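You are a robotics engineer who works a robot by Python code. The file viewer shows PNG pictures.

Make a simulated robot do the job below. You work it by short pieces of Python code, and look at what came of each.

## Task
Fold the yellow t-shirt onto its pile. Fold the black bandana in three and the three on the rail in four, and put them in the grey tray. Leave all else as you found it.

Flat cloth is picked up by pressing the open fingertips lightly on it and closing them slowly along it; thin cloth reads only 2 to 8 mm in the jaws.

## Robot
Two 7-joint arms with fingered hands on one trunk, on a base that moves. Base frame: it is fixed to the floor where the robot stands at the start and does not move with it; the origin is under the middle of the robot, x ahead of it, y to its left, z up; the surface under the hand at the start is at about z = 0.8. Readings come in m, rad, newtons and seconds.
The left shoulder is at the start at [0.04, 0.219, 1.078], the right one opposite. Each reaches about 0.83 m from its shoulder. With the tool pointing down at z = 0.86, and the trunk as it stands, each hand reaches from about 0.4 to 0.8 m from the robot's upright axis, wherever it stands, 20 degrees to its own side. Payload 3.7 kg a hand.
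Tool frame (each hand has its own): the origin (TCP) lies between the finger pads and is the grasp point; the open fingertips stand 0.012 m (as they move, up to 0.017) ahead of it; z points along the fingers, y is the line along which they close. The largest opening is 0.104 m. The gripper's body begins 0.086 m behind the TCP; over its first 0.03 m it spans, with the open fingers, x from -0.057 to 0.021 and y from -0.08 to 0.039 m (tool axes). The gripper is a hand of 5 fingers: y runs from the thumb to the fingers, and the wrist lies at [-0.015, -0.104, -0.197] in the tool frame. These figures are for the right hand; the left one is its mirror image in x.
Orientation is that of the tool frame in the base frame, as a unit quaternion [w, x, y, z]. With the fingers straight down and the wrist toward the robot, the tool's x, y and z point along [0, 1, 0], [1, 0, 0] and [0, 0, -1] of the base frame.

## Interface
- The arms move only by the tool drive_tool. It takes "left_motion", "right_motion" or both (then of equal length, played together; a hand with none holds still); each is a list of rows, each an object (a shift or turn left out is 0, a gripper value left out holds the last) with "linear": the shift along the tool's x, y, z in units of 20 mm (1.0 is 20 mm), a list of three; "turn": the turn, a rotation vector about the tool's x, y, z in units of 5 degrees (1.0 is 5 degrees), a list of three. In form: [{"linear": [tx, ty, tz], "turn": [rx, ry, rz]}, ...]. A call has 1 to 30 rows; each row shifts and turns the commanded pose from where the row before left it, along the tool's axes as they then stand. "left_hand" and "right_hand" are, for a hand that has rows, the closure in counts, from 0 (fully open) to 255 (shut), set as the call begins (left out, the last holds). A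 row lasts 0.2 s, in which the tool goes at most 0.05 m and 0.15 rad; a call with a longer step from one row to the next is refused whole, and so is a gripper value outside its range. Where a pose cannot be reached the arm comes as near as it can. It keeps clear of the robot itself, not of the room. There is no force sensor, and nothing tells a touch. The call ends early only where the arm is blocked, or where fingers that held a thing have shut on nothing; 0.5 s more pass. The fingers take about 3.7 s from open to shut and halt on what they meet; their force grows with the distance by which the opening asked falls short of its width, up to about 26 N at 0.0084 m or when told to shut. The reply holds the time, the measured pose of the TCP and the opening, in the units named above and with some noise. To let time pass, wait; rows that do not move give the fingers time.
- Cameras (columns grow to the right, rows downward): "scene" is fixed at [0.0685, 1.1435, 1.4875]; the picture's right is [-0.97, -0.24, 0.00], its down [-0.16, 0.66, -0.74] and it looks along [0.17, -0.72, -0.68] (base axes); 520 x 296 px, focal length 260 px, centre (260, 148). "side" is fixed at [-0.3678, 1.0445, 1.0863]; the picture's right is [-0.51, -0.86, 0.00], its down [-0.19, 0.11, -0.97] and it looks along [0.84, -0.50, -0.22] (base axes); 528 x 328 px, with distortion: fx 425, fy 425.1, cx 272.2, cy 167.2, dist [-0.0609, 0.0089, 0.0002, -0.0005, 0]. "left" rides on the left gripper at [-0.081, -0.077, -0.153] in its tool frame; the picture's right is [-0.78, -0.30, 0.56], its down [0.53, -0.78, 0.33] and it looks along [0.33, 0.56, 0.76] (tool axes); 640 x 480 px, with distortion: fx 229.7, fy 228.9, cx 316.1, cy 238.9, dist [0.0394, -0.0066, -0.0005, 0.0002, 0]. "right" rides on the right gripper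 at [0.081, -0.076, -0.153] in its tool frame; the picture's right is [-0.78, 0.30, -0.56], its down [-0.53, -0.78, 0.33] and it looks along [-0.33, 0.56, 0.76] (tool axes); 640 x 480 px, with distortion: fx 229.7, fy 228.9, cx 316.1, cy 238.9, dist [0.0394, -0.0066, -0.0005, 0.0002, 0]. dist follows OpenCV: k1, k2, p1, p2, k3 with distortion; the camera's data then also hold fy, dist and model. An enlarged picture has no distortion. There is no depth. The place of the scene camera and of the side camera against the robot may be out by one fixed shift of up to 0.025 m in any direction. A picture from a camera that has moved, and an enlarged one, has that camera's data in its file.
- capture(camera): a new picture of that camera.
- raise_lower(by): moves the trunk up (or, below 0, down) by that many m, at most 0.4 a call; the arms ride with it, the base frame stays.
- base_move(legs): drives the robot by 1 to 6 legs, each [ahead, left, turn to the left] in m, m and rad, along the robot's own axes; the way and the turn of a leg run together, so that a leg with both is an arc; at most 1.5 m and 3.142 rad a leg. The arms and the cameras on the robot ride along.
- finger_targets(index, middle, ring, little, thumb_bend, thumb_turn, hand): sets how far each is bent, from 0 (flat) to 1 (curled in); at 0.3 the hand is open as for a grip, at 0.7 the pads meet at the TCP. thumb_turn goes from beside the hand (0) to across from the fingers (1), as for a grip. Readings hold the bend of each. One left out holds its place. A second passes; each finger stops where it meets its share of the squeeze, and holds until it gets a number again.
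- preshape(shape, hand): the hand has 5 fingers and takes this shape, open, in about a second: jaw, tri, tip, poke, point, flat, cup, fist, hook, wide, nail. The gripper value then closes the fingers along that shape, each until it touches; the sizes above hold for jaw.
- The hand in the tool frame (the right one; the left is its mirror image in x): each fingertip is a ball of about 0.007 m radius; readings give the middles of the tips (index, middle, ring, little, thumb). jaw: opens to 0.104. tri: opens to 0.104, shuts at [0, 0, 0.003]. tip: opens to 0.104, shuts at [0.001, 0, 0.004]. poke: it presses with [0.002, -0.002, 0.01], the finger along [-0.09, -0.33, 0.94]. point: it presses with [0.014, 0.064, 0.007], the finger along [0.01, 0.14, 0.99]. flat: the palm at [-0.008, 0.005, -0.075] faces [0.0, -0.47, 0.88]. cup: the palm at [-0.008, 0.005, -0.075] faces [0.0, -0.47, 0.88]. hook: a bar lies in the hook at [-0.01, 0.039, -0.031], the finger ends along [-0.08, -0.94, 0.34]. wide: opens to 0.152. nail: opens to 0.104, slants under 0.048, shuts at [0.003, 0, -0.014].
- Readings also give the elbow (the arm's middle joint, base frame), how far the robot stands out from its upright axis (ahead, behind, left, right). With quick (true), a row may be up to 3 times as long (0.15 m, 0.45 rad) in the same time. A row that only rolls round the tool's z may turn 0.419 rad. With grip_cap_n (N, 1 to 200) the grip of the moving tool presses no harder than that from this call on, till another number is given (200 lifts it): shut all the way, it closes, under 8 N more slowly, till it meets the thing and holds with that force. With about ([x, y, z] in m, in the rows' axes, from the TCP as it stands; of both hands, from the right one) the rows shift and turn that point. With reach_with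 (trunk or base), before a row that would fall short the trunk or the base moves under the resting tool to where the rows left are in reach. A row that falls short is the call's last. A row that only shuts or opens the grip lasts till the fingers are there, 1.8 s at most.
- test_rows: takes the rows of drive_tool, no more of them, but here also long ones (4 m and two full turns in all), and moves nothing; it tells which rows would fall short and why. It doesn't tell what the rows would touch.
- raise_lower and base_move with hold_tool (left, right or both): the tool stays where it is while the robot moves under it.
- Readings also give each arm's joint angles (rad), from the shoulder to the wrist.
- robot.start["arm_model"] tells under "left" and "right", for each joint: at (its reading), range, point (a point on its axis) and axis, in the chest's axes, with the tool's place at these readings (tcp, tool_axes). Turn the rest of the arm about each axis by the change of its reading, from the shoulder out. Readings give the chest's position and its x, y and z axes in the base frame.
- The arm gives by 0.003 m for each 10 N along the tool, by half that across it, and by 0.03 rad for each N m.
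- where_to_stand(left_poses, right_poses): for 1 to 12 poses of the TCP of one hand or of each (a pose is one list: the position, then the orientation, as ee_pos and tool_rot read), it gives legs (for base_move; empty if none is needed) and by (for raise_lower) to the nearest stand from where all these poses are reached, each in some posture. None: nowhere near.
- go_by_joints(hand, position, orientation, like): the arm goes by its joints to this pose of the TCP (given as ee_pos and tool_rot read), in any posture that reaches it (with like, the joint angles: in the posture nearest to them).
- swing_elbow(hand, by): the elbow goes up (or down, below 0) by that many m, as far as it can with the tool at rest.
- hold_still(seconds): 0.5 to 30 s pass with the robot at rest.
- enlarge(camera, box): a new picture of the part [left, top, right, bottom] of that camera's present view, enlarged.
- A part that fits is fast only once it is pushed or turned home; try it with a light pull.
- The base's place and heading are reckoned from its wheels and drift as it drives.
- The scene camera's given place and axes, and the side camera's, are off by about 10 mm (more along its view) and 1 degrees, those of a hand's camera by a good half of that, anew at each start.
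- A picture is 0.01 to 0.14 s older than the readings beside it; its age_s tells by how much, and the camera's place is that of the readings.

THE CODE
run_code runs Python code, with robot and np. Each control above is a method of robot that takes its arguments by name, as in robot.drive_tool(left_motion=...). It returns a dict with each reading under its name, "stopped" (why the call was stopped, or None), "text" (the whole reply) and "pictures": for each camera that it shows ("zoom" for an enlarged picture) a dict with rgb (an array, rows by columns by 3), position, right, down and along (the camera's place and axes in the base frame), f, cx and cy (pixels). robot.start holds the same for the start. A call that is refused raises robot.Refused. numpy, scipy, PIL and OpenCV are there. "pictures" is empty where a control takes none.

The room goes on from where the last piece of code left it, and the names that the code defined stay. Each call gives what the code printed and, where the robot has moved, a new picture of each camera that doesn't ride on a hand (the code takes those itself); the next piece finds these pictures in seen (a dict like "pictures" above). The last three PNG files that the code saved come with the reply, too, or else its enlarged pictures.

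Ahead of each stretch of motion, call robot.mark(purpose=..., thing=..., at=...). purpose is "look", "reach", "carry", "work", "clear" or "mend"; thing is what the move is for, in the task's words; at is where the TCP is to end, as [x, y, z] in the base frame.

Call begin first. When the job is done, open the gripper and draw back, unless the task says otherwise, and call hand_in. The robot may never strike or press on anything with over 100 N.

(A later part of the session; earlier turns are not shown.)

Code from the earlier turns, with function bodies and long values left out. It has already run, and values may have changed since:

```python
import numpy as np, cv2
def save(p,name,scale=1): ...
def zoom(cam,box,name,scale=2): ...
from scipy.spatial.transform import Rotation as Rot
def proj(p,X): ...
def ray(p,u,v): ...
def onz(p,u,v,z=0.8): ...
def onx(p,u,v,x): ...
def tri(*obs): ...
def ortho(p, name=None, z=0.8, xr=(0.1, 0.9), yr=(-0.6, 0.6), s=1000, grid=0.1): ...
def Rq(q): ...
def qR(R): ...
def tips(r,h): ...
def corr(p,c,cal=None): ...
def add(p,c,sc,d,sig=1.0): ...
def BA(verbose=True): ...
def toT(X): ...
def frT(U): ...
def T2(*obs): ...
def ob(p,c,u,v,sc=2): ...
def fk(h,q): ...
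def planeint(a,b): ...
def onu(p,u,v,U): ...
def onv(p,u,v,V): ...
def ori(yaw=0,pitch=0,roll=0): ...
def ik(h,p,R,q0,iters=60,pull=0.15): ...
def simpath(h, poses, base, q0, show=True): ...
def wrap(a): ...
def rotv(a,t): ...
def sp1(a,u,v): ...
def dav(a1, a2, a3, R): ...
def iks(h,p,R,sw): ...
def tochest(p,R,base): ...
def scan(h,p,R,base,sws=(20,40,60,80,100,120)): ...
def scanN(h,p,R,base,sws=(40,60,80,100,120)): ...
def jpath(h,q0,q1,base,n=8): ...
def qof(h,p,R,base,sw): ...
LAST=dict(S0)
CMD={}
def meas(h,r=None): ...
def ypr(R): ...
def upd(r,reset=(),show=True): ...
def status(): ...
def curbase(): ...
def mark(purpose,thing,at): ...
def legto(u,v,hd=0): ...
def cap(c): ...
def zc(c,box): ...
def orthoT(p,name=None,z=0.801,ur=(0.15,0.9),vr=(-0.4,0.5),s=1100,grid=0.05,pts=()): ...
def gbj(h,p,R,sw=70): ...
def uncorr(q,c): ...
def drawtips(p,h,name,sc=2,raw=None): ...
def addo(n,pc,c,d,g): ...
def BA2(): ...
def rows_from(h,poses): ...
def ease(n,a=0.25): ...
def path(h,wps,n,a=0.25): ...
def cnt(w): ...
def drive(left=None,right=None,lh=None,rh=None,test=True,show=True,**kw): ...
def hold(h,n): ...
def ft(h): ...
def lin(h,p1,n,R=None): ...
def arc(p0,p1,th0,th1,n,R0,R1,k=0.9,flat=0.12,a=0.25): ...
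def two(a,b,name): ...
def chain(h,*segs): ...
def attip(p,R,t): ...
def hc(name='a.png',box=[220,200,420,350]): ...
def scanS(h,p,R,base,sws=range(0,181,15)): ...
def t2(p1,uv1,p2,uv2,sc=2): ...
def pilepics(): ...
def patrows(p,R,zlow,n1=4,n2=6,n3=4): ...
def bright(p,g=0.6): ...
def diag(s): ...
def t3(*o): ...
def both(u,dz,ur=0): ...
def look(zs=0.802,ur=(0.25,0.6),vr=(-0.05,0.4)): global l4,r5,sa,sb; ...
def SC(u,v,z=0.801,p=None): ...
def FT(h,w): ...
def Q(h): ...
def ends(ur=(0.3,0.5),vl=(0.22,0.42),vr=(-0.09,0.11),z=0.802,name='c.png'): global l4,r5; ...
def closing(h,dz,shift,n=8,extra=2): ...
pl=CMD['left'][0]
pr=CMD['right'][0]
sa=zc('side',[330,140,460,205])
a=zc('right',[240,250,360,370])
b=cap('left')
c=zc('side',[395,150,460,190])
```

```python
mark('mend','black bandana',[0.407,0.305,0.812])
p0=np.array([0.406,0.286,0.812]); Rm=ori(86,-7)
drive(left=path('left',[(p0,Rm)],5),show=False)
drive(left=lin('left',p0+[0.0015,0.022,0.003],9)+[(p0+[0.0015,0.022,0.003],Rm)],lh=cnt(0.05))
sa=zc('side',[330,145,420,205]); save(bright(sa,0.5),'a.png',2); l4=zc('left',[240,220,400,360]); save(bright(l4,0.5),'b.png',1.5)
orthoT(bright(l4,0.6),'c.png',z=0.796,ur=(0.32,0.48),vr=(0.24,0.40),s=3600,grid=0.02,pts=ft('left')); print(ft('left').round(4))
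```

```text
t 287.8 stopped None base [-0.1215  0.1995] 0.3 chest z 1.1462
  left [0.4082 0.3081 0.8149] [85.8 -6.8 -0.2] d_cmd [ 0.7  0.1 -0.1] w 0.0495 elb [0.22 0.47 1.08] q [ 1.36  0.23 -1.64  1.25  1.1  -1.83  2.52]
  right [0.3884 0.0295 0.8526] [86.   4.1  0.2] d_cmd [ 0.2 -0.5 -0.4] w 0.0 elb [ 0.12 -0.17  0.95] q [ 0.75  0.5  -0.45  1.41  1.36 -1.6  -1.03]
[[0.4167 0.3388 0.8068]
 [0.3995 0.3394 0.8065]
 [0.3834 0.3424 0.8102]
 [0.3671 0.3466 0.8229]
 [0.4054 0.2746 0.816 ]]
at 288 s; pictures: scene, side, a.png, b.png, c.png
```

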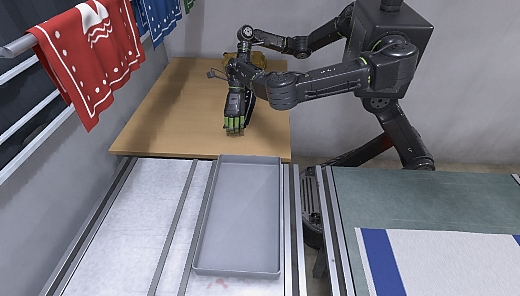

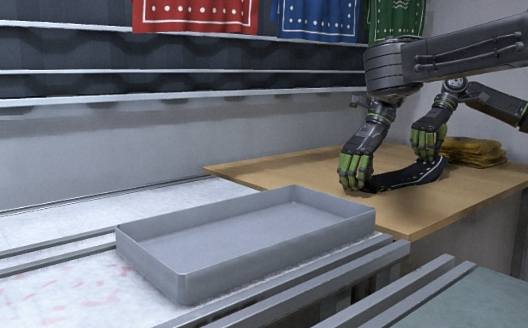

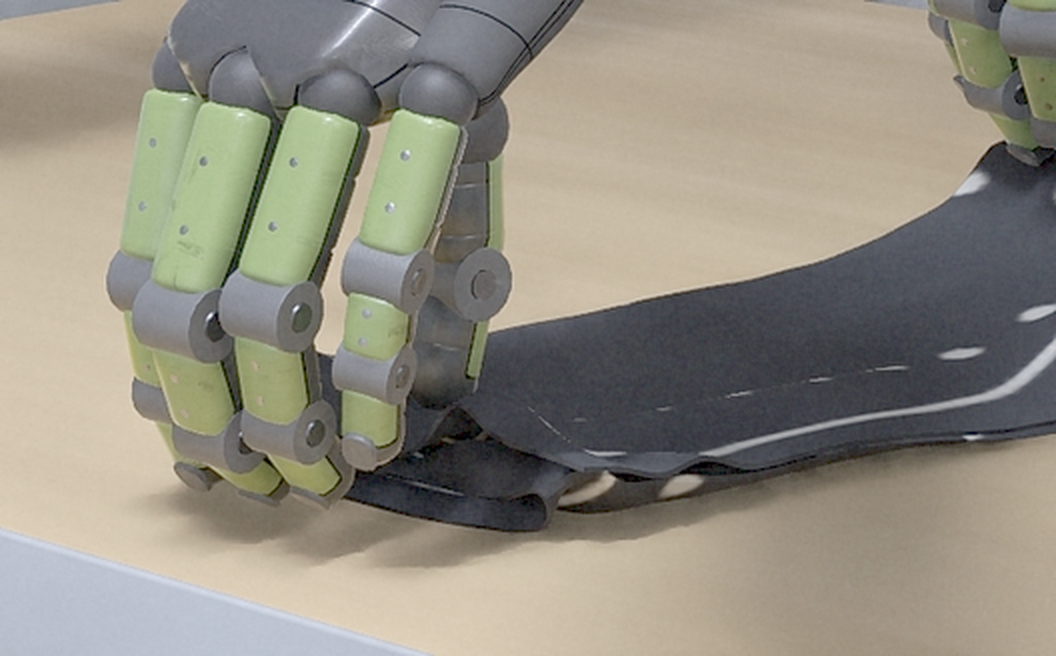

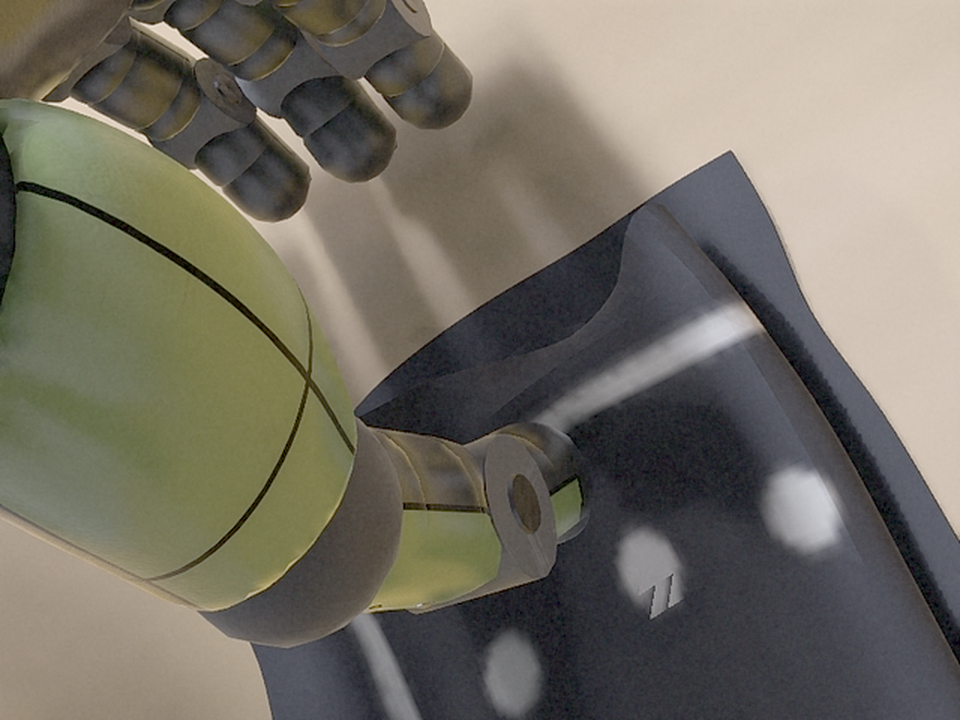

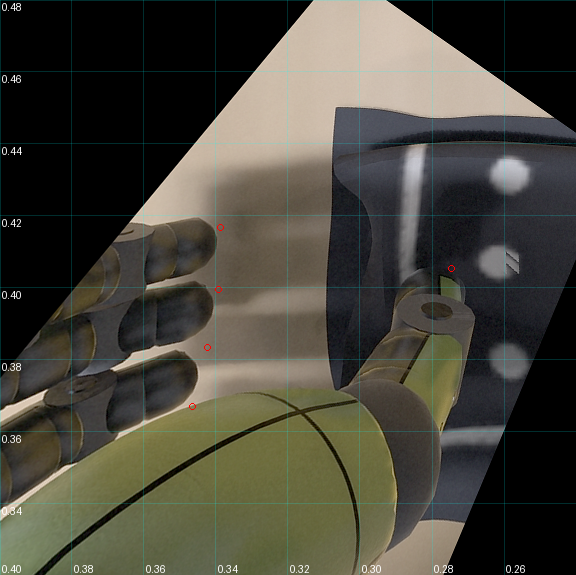

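```python
g=(np.array([0.405,0.2865,0.8045]),ori(88,-7))
drive(left=chain('left',([([0.406,0.297,0.824],None),([0.405,0.2868,0.819],g[1]),g],10))+[g])
sa=zc('side',[330,145,420,205]); save(bright(sa,0.5),'a.png',2); l4=zc('left',[240,220,400,360]); save(bright(l4,0.5),'b.png',1.5); print(ft('left').round(4))
```

```text
t 290.1 stopped None base [-0.1215  0.1995] 0.3 chest z 1.1465
  left [0.4061 0.2873 0.8088] [87.9 -6.5 -0.5] d_cmd [1.1 0.8 4.3] w 0.0493 elb [0.22 0.45 1.07] q [ 1.35  0.16 -1.65  1.18  1.11 -1.83  2.57]
  right [0.3876 0.0291 0.8527] [86.   4.1  0.2] d_cmd [-0.6 -0.9 -0.3] w 0.0 elb [ 0.13 -0.17  0.95] q [ 0.76  0.5  -0.45  1.41  1.36 -1.6  -1.03]
[[0.4134 0.3183 0.8009]
 [0.3962 0.3183 0.8005]
 [0.3801 0.3206 0.8041]
 [0.3635 0.3242 0.8167]
 [0.4044 0.2537 0.8097]]
at 290 s; pictures: scene, side, a.png, b.png
```

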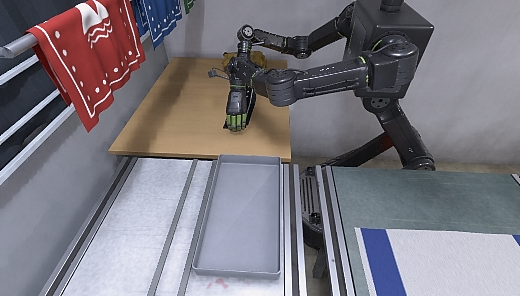

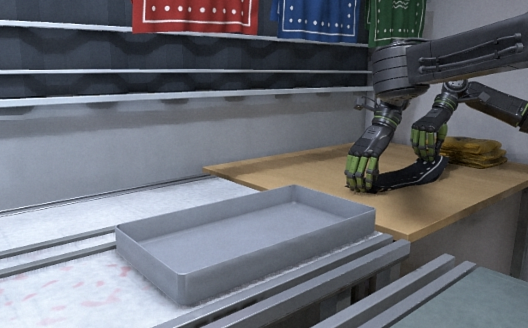

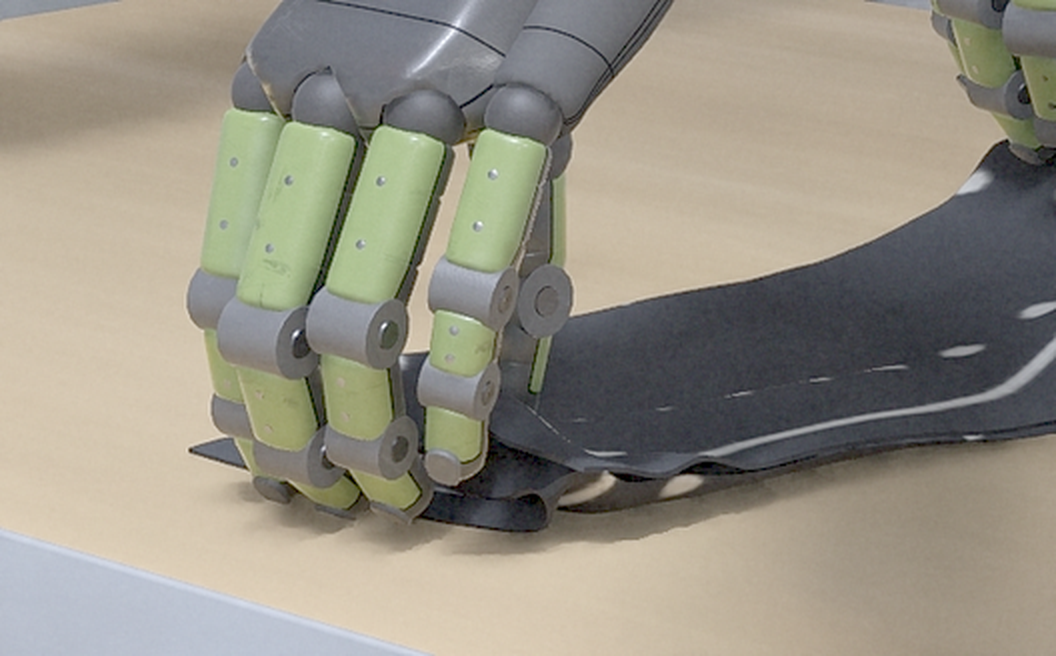

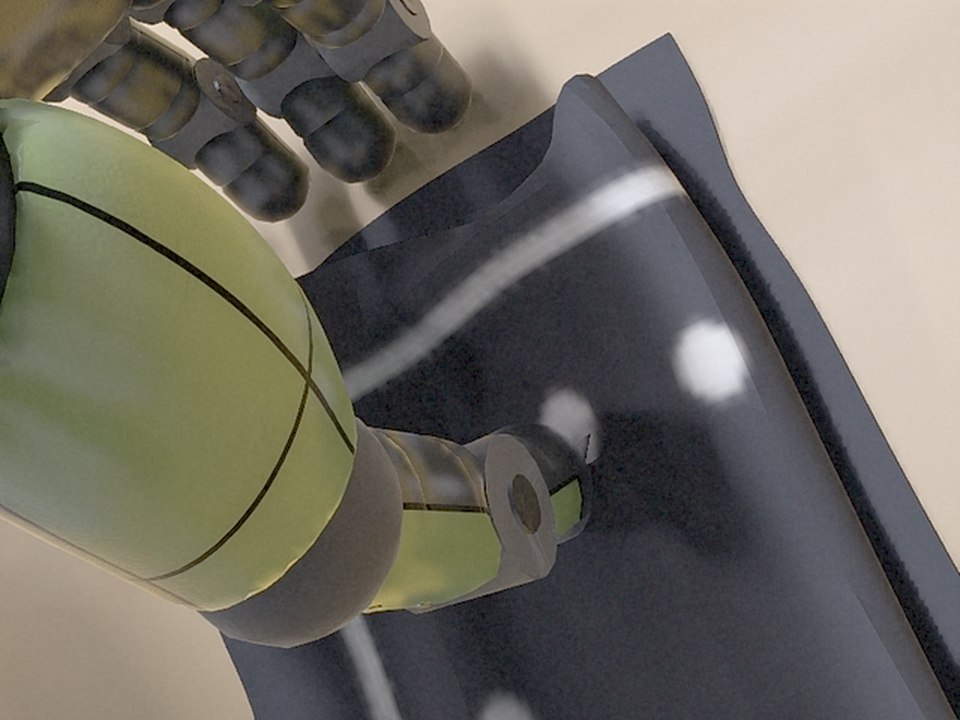

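```python
g=(np.array([0.405,0.2865,0.803]),ori(88,-2.5))
drive(left=lin('left',g[0],2,g[1]),show=False)
drive(left=closing('left',-0.0005,-0.02,n=9),lh=255)
pl=CMD['left'][0]
drive(left=path('left',[(pl+[0,0.004,0.04],None)],6))
sa=zc('side',[330,140,460,205]); save(bright(sa,0.5),'a.png',2); hc('b.png',[230,220,410,360]); print(ft('left').round(4))
```

```text
t 293.5 stopped None base [-0.1215  0.1995] 0.3 chest z 1.1464
  left [0.4054 0.2659 0.8062] [87.8 -2.7 -0.4] d_cmd [ 1.1 -0.6  3.7] w 0.006 elb [0.22 0.41 1.07] q [ 1.34  0.05 -1.67  1.08  1.09 -1.87  2.57]
  right [0.3886 0.029  0.8526] [86.   4.1  0.2] d_cmd [ 0.4 -0.9 -0.4] w 0.0 elb [ 0.13 -0.17  0.95] q [ 0.76  0.49 -0.45  1.4   1.36 -1.6  -1.04]
t 295.8 stopped None base [-0.1215  0.1995] 0.3 chest z 1.1466
  left [0.4045 0.2681 0.8417] [87.7 -2.8 -0.3] d_cmd [ 0.2 -2.4 -0.8] w 0.0034 elb [0.23 0.42 1.1 ] q [ 1.42  0.08 -1.68  1.15  1.17 -1.91  2.59]
  right [0.389  0.0307 0.8531] [86.   4.4  0.3] d_cmd [0.8 0.7 0.1] w 0.0 elb [ 0.13 -0.17  0.95] q [ 0.76  0.49 -0.45  1.41  1.36 -1.6  -1.04]
[[0.4111 0.2894 0.8388]
 [0.3931 0.2655 0.8409]
 [0.3768 0.2778 0.8399]
 [0.3621 0.2812 0.8523]
 [0.411  0.2751 0.8428]]
at 296 s; pictures: scene, side, a.png, b.png
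```

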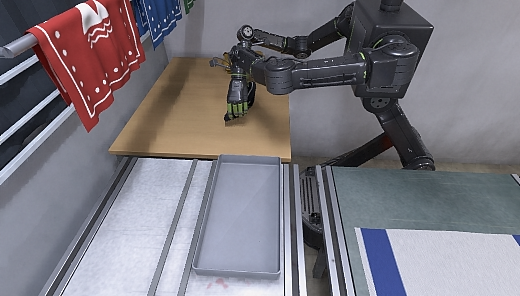

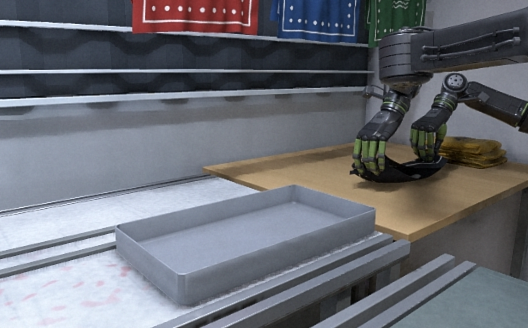

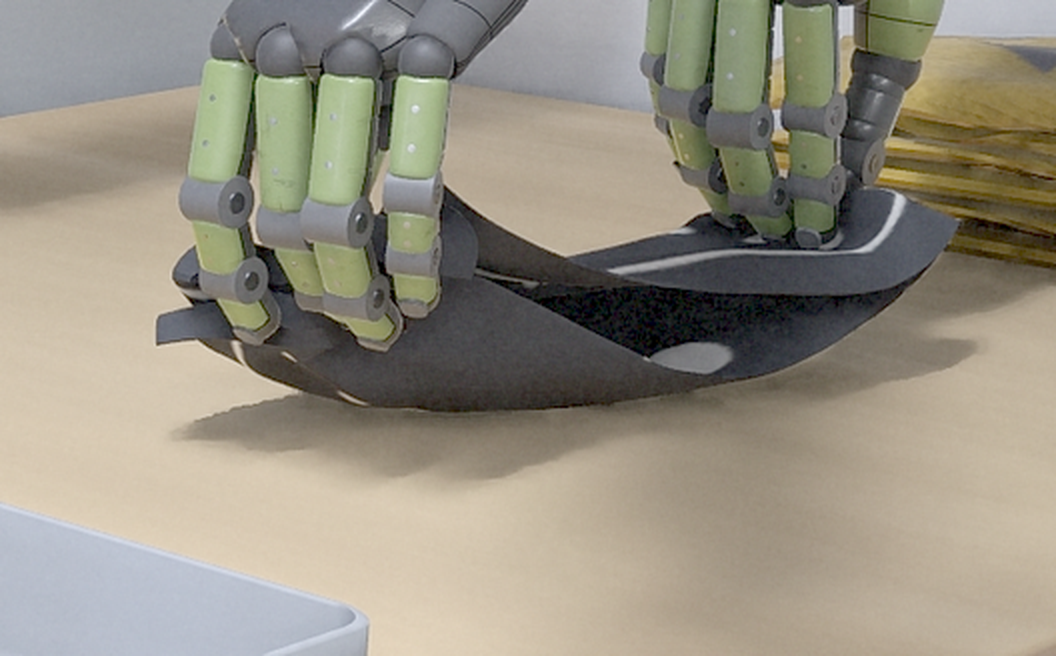

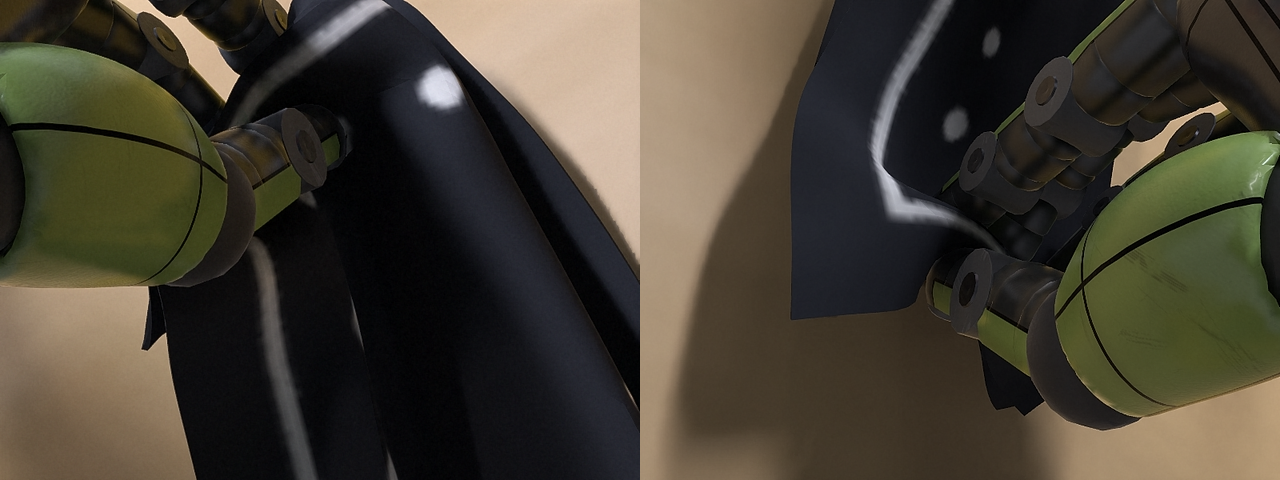

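```python
def Rz(d): return Rot.from_rotvec([0,0,np.radians(d)]).as_matrix()
def pairpose(mid,dyaw,dz,ref=None,sep=0.0):
    (pl,Rl),(pr,Rr)=ref or (CMD['left'],CMD['right']); m=(pl+pr)/2; e=(pl-pr); e[2]=0; e/=np.linalg.norm(e); out=[]
    for p,R,s in ((pl,Rl,1),(pr,Rr,-1)):
        q=Rz(dyaw)@(p-m+s*e*sep/2)+[mid[0],mid[1],m[2]+dz]; out.append((q,Rz(dyaw)@R))
    return out
mark('carry','black bandana',[0.33,0.805,0.815])
a1=pairpose((0.385,0.17),0,0.045,sep=-0.004); a2=pairpose((0.36,0.25),0,0.072,sep=-0.004)
drive(left=path('left',[a1[0],a2[0]],10),right=path('right',[a1[1],a2[1]],10))
r=upd(robot.base_move(legs=[legto(0.02,0.2,20)]),('left','right')); print(r['text'][:200])
print(np.linalg.norm(CMD['left'][0]-CMD['right'][0]))
sa=zc('side',[200,90,460,250]); save(bright(sa,0.6),'a.png',2)
```

```text
t 298.6 stopped None base [-0.1215  0.1995] 0.3 chest z 1.1461
  left [0.3681 0.3677 0.9145] [88.  -2.6 -0.1] d_cmd [ 0.2 -0.6 -0. ] w 0.0036 elb [0.21 0.51 1.21] q [ 1.82  0.37 -2.02  1.6   1.54 -1.76  2.68]
  right [0.3528 0.1321 0.9259] [86.1  4.1  0.2] d_cmd [0.6 0.4 0.9] w 0.0 elb [ 0.15 -0.13  0.96] q [ 0.84  0.36 -0.52  1.65  1.3  -1.66 -0.66]
t 300.7 stopped None base [0.0178 0.1949] 19.8 chest z 1.1459
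  left [0.4233 0.5237 0.9142] [ 1.075e+02 -2.600e+00 -1.000e-01] d_cmd [0. 0. 0.] w 0.0036 elb [0.22 0.61 1.21] q [ 1.82  0.38 -2.02  1.6   1.53 -1.76  2.69]
  right [0.4886 0.2973 0.9254] [105.6   4.2   0.4] d_cmd [0. 0. 0.] w 0.0 elb [ 0.39 -0.01  0.96] q [ 0.84  0.36 -0.52  1.66  1.3  -1.66 -0.66]
t: 300.7
left_ee_pos: [0.3341, 0.5846, 0.9142]
left_tool_rot: [0.006, -0.231, 0.973, -0.022]
left_gripper_width: 0.0036
left_shape: jaw
left_bend: [0.59, 0.73, 0.69, 0.69, 0.72, 1.0]
left_fingertips: 
0.23587057891988142
at 301 s; pictures: scene, side, a.png
```

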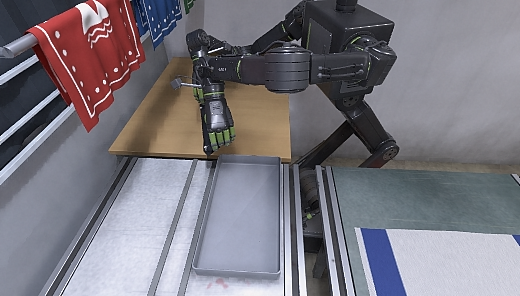

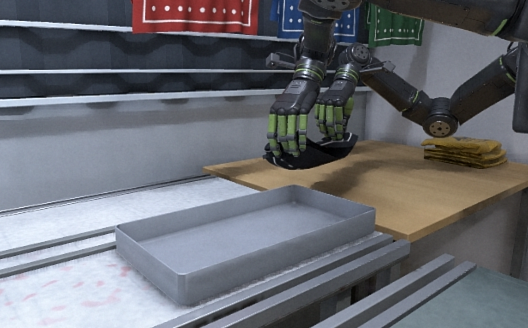

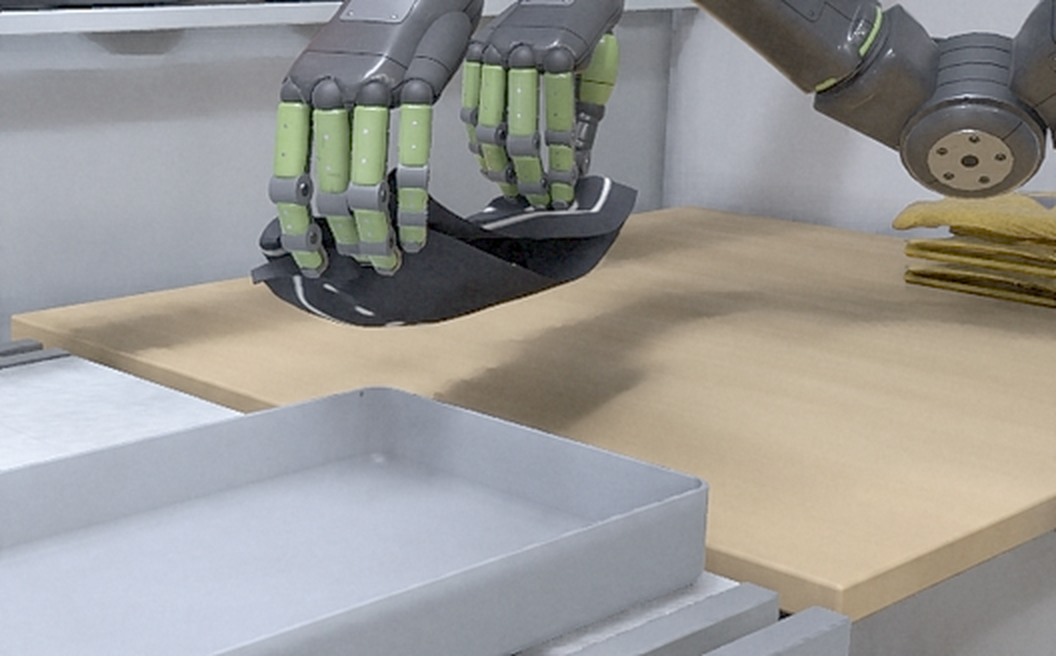

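```python
ref=(CMD['left'],CMD['right'])
a1=pairpose((0.385,0.56),-9,0.0); a2=pairpose((0.328,0.688),-16.1,-0.012)
L=path('left',[a1[0],a2[0]],14); R=path('right',[a1[1],a2[1]],14)
print([round(float(np.linalg.norm(l[0]-r[0])),3) for l,r in zip(L,R)])
drive(left=L,right=R)
l4=cap('left'); r5=cap('right')
two(orthoT(bright(l4,0.8),z=0.838,ur=(0.15,0.5),vr=(0.45,0.95),s=1200,pts=ft('left')),orthoT(bright(r5,0.8),z=0.852,ur=(0.15,0.5),vr=(0.45,0.95),s=1200,pts=ft('right')),'c.png')
sb=zc('scene',[170,130,320,290]); save(bright(sb,0.7),'b.png',2)
```

```text
[0.236, 0.235, 0.235, 0.235, 0.235, 0.234, 0.234, 0.235, 0.235, 0.235, 0.235, 0.236, 0.236, 0.236]
t 304.2 stopped None base [0.0178 0.1948] 19.8 chest z 1.1454
  left [0.3272 0.8065 0.9017] [91.1 -2.8 -0.3] d_cmd [-0.7  0.7 -0.5] w 0.0036 elb [0.03 0.73 1.19] q [ 1.92  1.1  -2.18  1.65  1.11 -1.4   1.87]
  right [0.3271 0.5714 0.9138] [89.9  4.4  0.3] d_cmd [-1.   1.2  0.4] w 0.0 elb [0.38 0.17 1.03] q [ 1.18 -0.16 -1.26  1.39  0.97 -1.13  0.21]
at 305 s; pictures: scene, side, c.png, b.png
```

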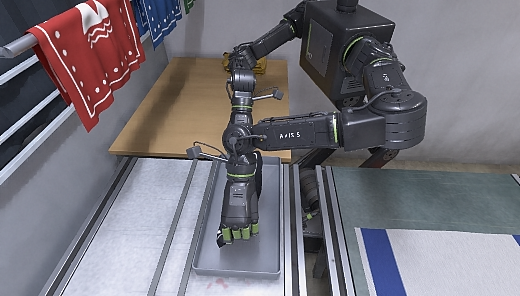

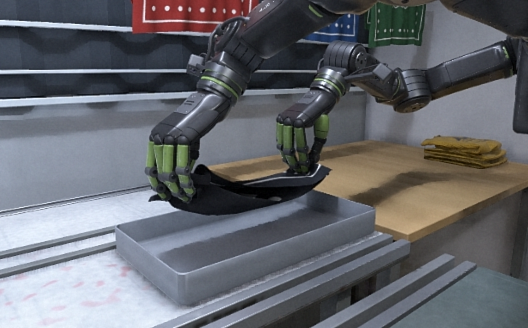

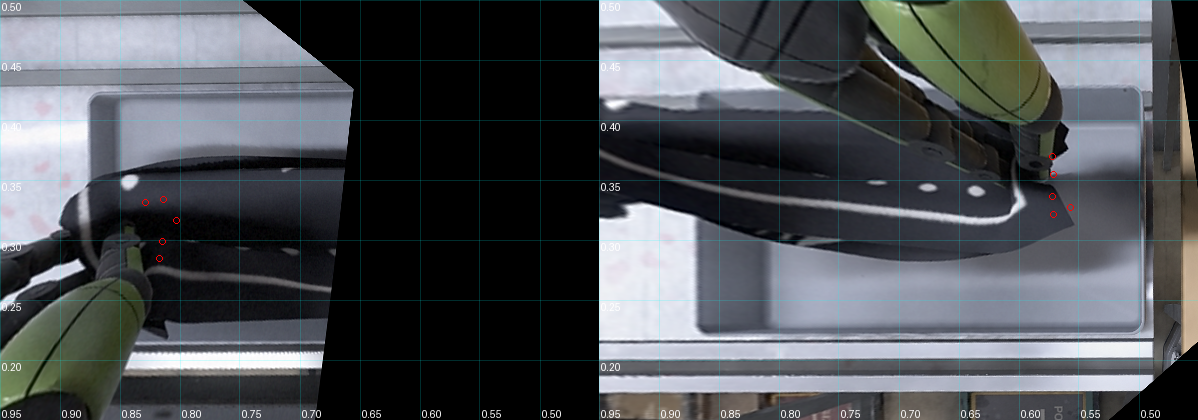

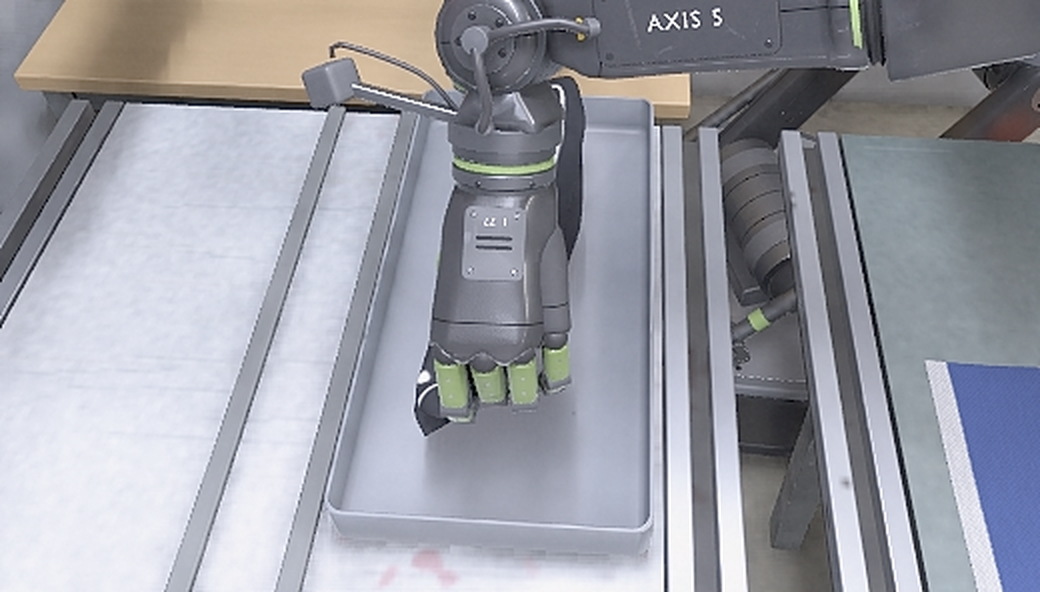

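```python
pl=np.array([0.328,0.799,0.819]); pr=np.array([0.327,0.560,0.829])
L=chain('left',([(pl,ori(91,-14))],9)); R=chain('right',([(pr,ori(90,12))],9))
drive(left=L,right=R)
mark('clear','black bandana',[0.328,0.81,0.87])
L=chain('left',([(pl+[0,0.010,0.001],None)],6),([(pl+[0,0.016,0.05],ori(91,-5))],6)); R=chain('right',([(pr+[0,-0.009,0.002],None)],6),([(pr+[0,-0.016,0.05],ori(90,8))],6))
drive(left=L,right=R,lh=cnt(0.035),rh=cnt(0.035))
def traylook():
    global l4,r5,sa,sb
    l4=cap('left'); r5=cap('right')
    two(orthoT(bright(l4,0.7),z=0.804,ur=(0.2,0.45),vr=(0.47,0.90),s=1450,pts=ft('left')),orthoT(bright(r5,0.7),z=0.818,ur=(0.2,0.45),vr=(0.47,0.90),s=1450,pts=ft('right')),'c.png')
    sb=zc('scene',[170,140,320,290]); save(bright(sb,0.7),'b.png',2); sa=zc('side',[110,150,380,310]); save(bright(sa,0.7),'a.png',2)
traylook()
```

```text
t 307.0 stopped None base [0.0178 0.1948] 19.8 chest z 1.1466
  left [0.3266 0.7999 0.819 ] [ 91.  -13.7   0.2] d_cmd [-1.4  0.9 -0. ] w 0.0036 elb [0.05 0.72 1.16] q [ 1.73  1.07 -2.16  1.48  1.25 -1.18  1.78]
  right [0.3259 0.5623 0.8325] [90.2 12.4 -0.1] d_cmd [-1.1  2.3  3.5] w 0.0 elb [0.39 0.13 1.01] q [ 1.12 -0.03 -1.51  1.44  0.86 -0.74  0.34]
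t 311.1 stopped None base [0.0178 0.1948] 19.8 chest z 1.1466
  left [0.3283 0.8143 0.8691] [91.  -5.1 -0.1] d_cmd [ 0.3 -0.7  0.1] w 0.0355 elb [0.04 0.73 1.18] q [ 1.82  1.09 -2.15  1.58  1.11 -1.32  1.84]
  right [0.3273 0.5435 0.8782] [90.1  7.9 -0.2] d_cmd [ 0.3 -0.5 -0.8] w 0.0355 elb [0.4  0.12 1.04] q [ 1.22 -0.   -1.46  1.54  0.96 -0.92  0.36]
at 311 s; pictures: scene, side, c.png, b.png, a.png
```

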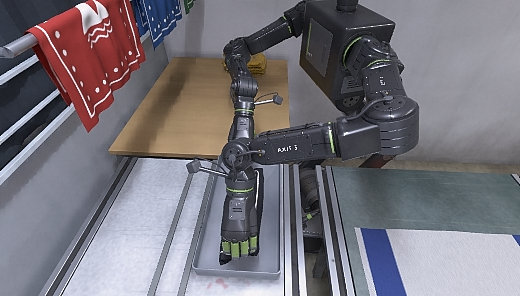

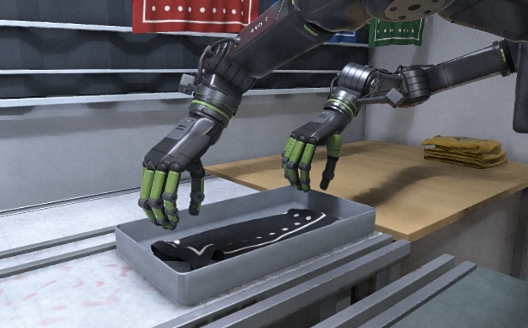

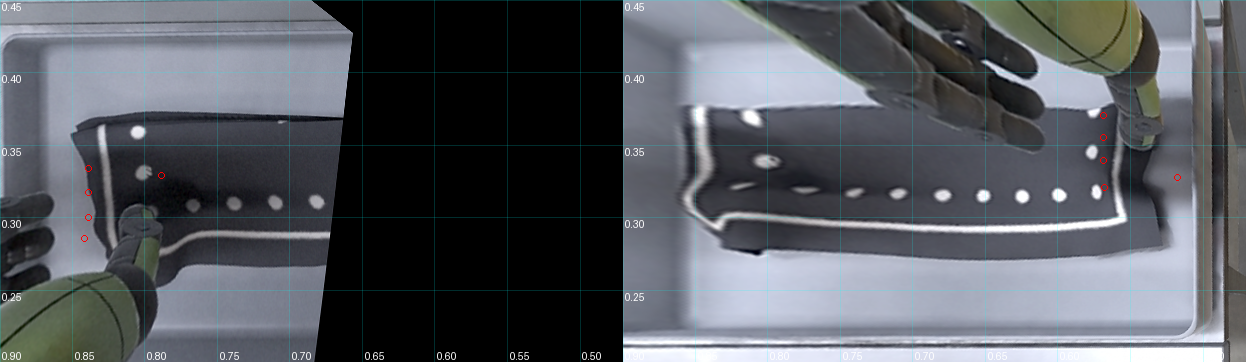

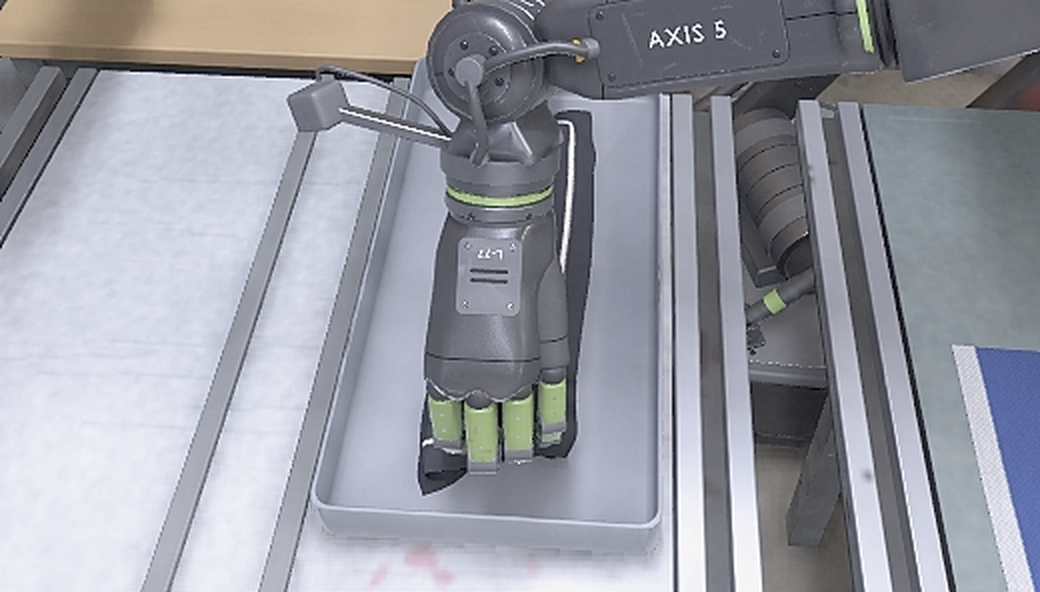

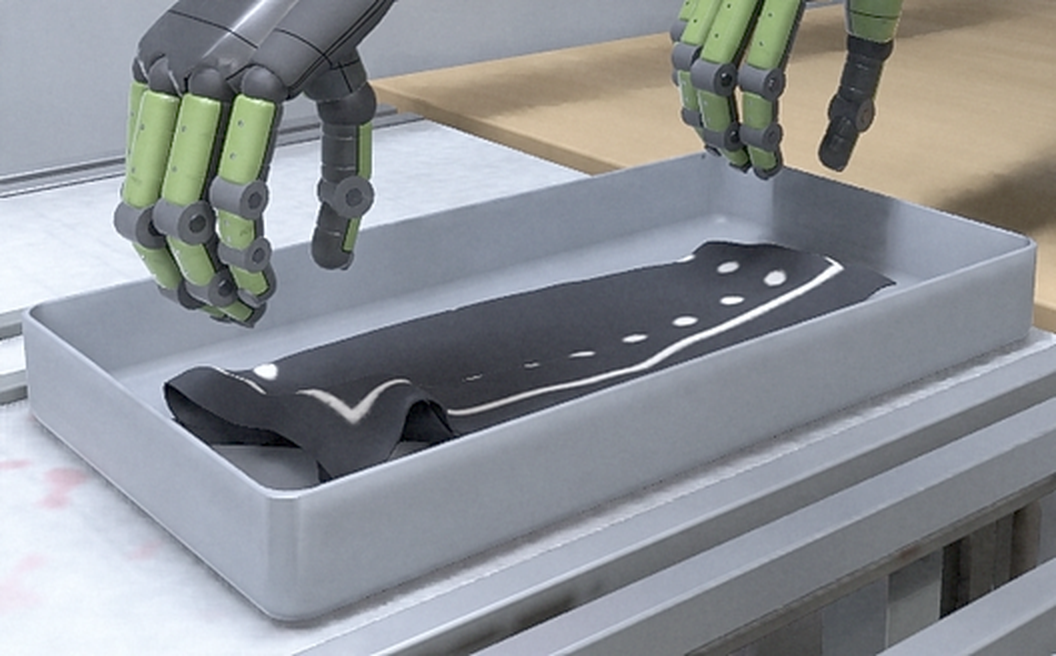

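```python
a=zc('side',[140,215,260,285]); save(bright(a,0.5),'a.png',2); b=zc('left',[230,210,430,400]); save(bright(b,0.5),'b.png',1.5)
c=zc('right',[120,120,400,400]); save(bright(c,0.55),'c.png',1.5)
```

```text
at 311 s; pictures: a.png, b.png, c.png
```

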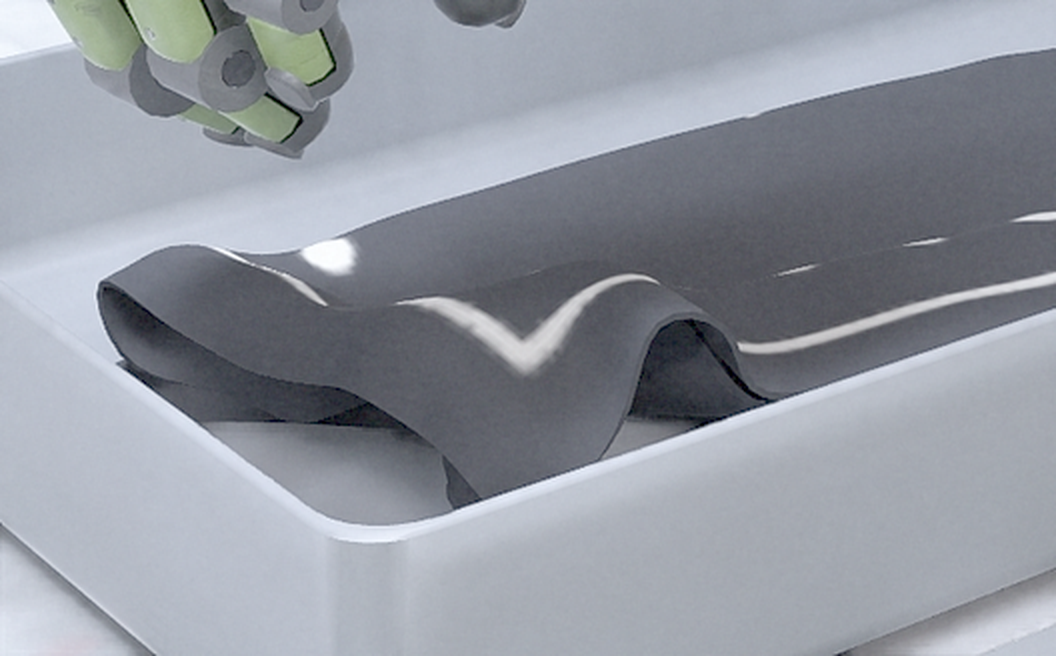

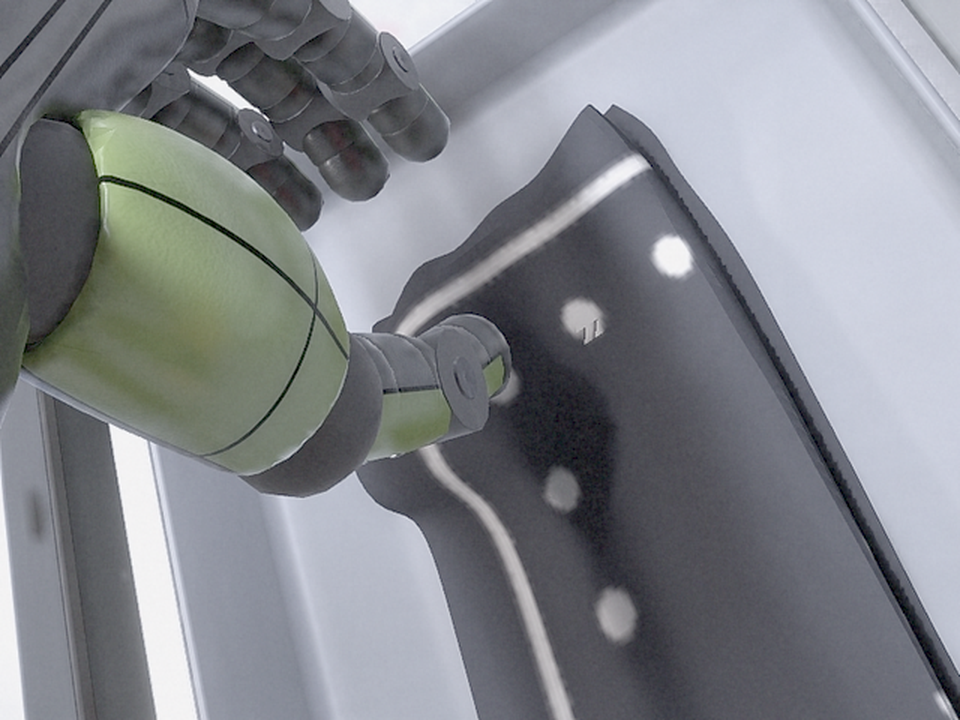

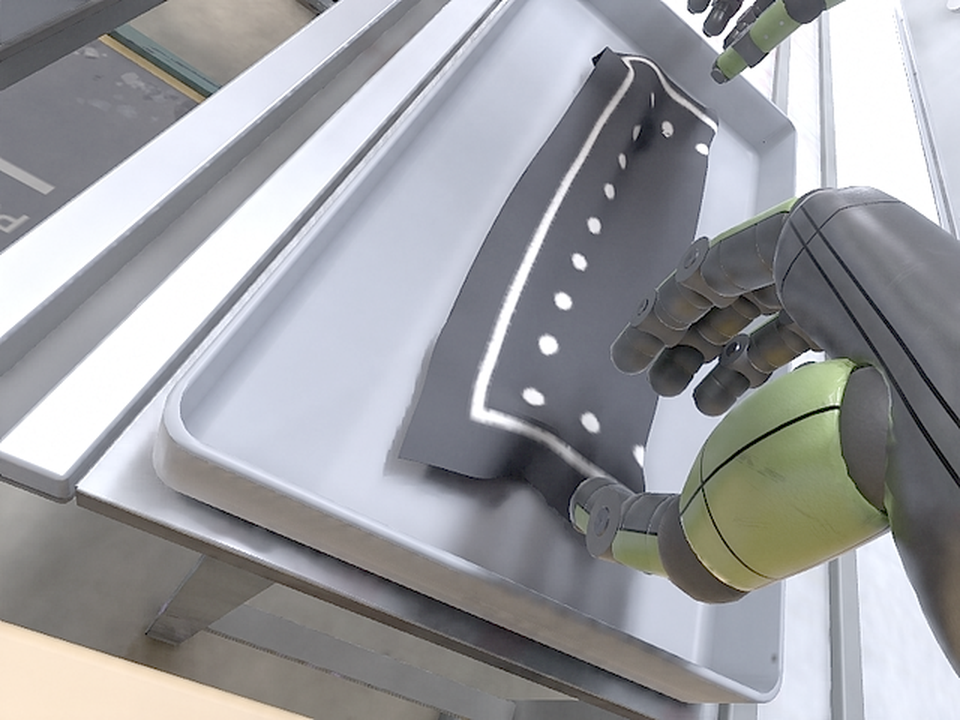

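```python
print(T2((a,690/2,320/2),(b,362/1.5,478/1.5)))
Rs=ori(90,-8); t=FT('left',0.035)
mark('work','black bandana',[0.30,0.80,0.82])
L=chain('left',([attip([0.296,0.796,0.850],Rs,t),attip([0.295,0.795,0.8125],Rs,t)],10),([attip([0.295,0.818,0.8115],Rs,t)],5),([attip([0.295,0.820,0.83],Rs,t),([0.31,0.775,0.90],ori(80,5))],8))
R=chain('right',([([0.335,0.53,0.92],ori(85,10)),([0.40,0.45,0.96],ori(60,30))],23))
drive(left=L,right=R)
a=zc('side',[110,150,380,310]); save(bright(a,0.6),'a.png',2); b=zc('left',[200,180,500,420]); save(bright(b,0.55),'b.png',1.5)
```

```text
(array([0.2747, 0.7839, 0.8356]), [0.0005, 0.0005])
t 316.2 stopped None base [0.0178 0.1948] 19.8 chest z 1.1453
  left [0.3101 0.7745 0.9004] [80.   5.  -0.1] d_cmd [ 0.1 -0.5  0.4] w 0.0357 elb [0.   0.73 1.17] q [ 1.86  1.21 -2.11  1.93  0.84 -1.47  1.89]
  right [0.4003 0.4486 0.9596] [60.5 30.1 -0.4] d_cmd [ 0.3 -1.4 -0.4] w 0.0355 elb [0.42 0.01 1.  ] q [ 1.07  0.35 -1.32  2.11  0.23 -1.14  1.02]
at 316 s; pictures: scene, side, a.png, b.png
```

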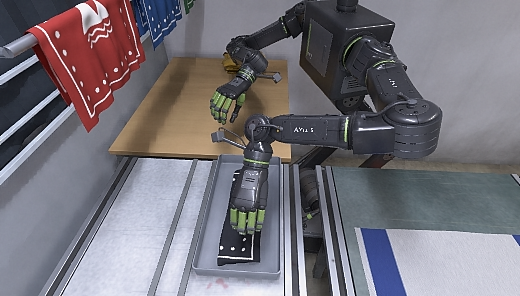

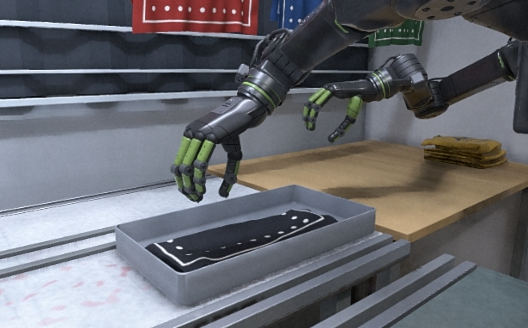

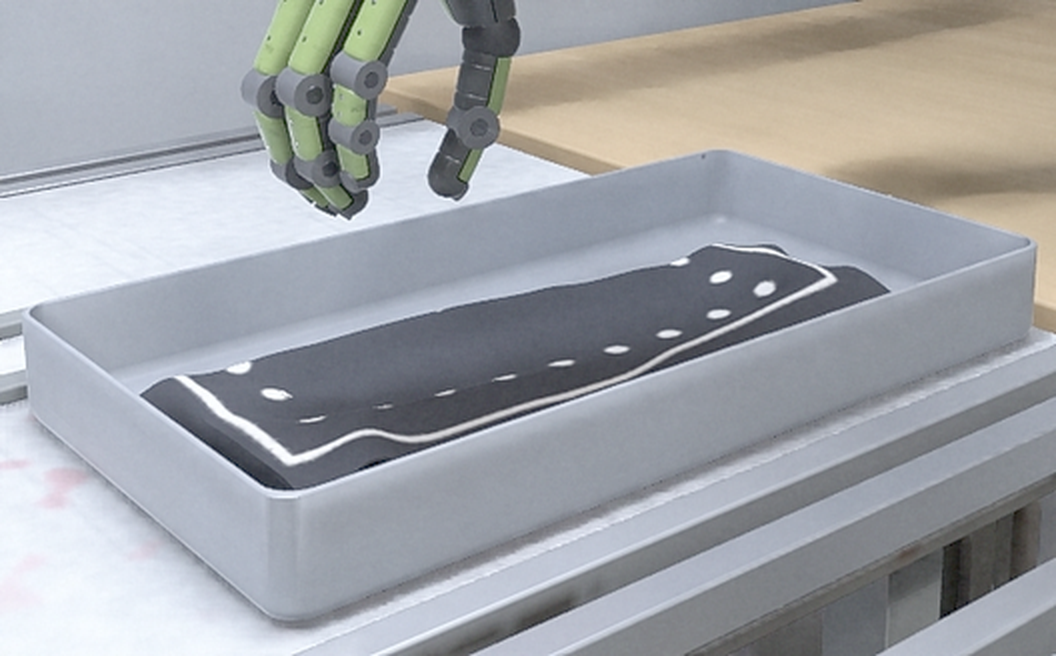

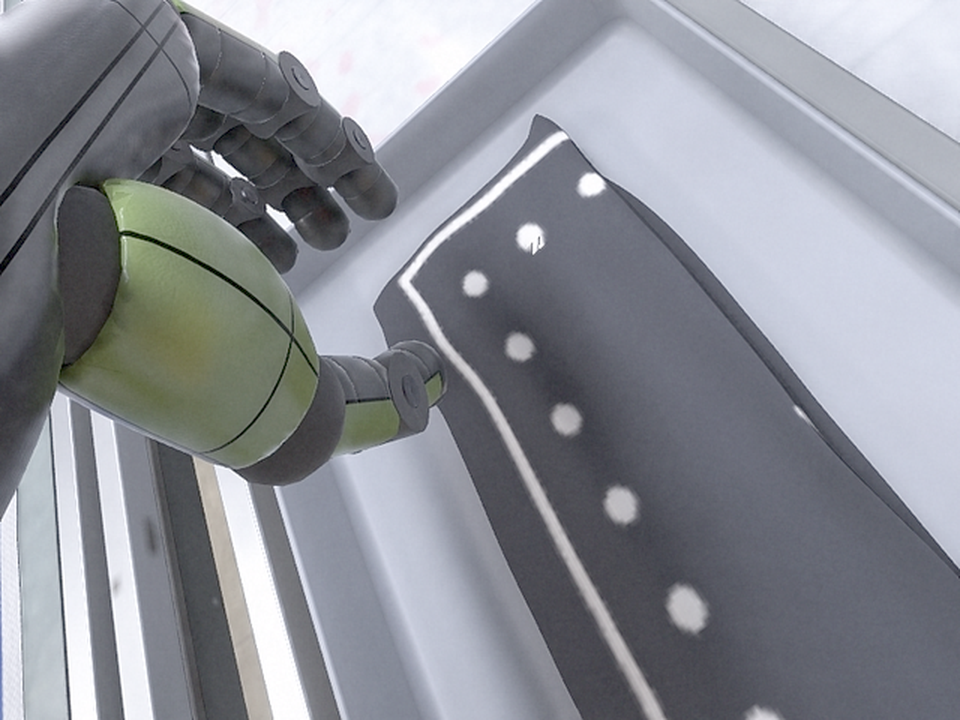

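```python
a=zc('scene',[205,238,275,278]); save(bright(a,0.5),'a.png',2)
sb=zc('scene',[10,0,230,140]); save(bright(sb,0.8),'b.png',2); sa=zc('side',[100,0,300,100]); save(bright(sa,0.8),'c.png',2)
```

```text
at 316 s; pictures: a.png, b.png, c.png
```

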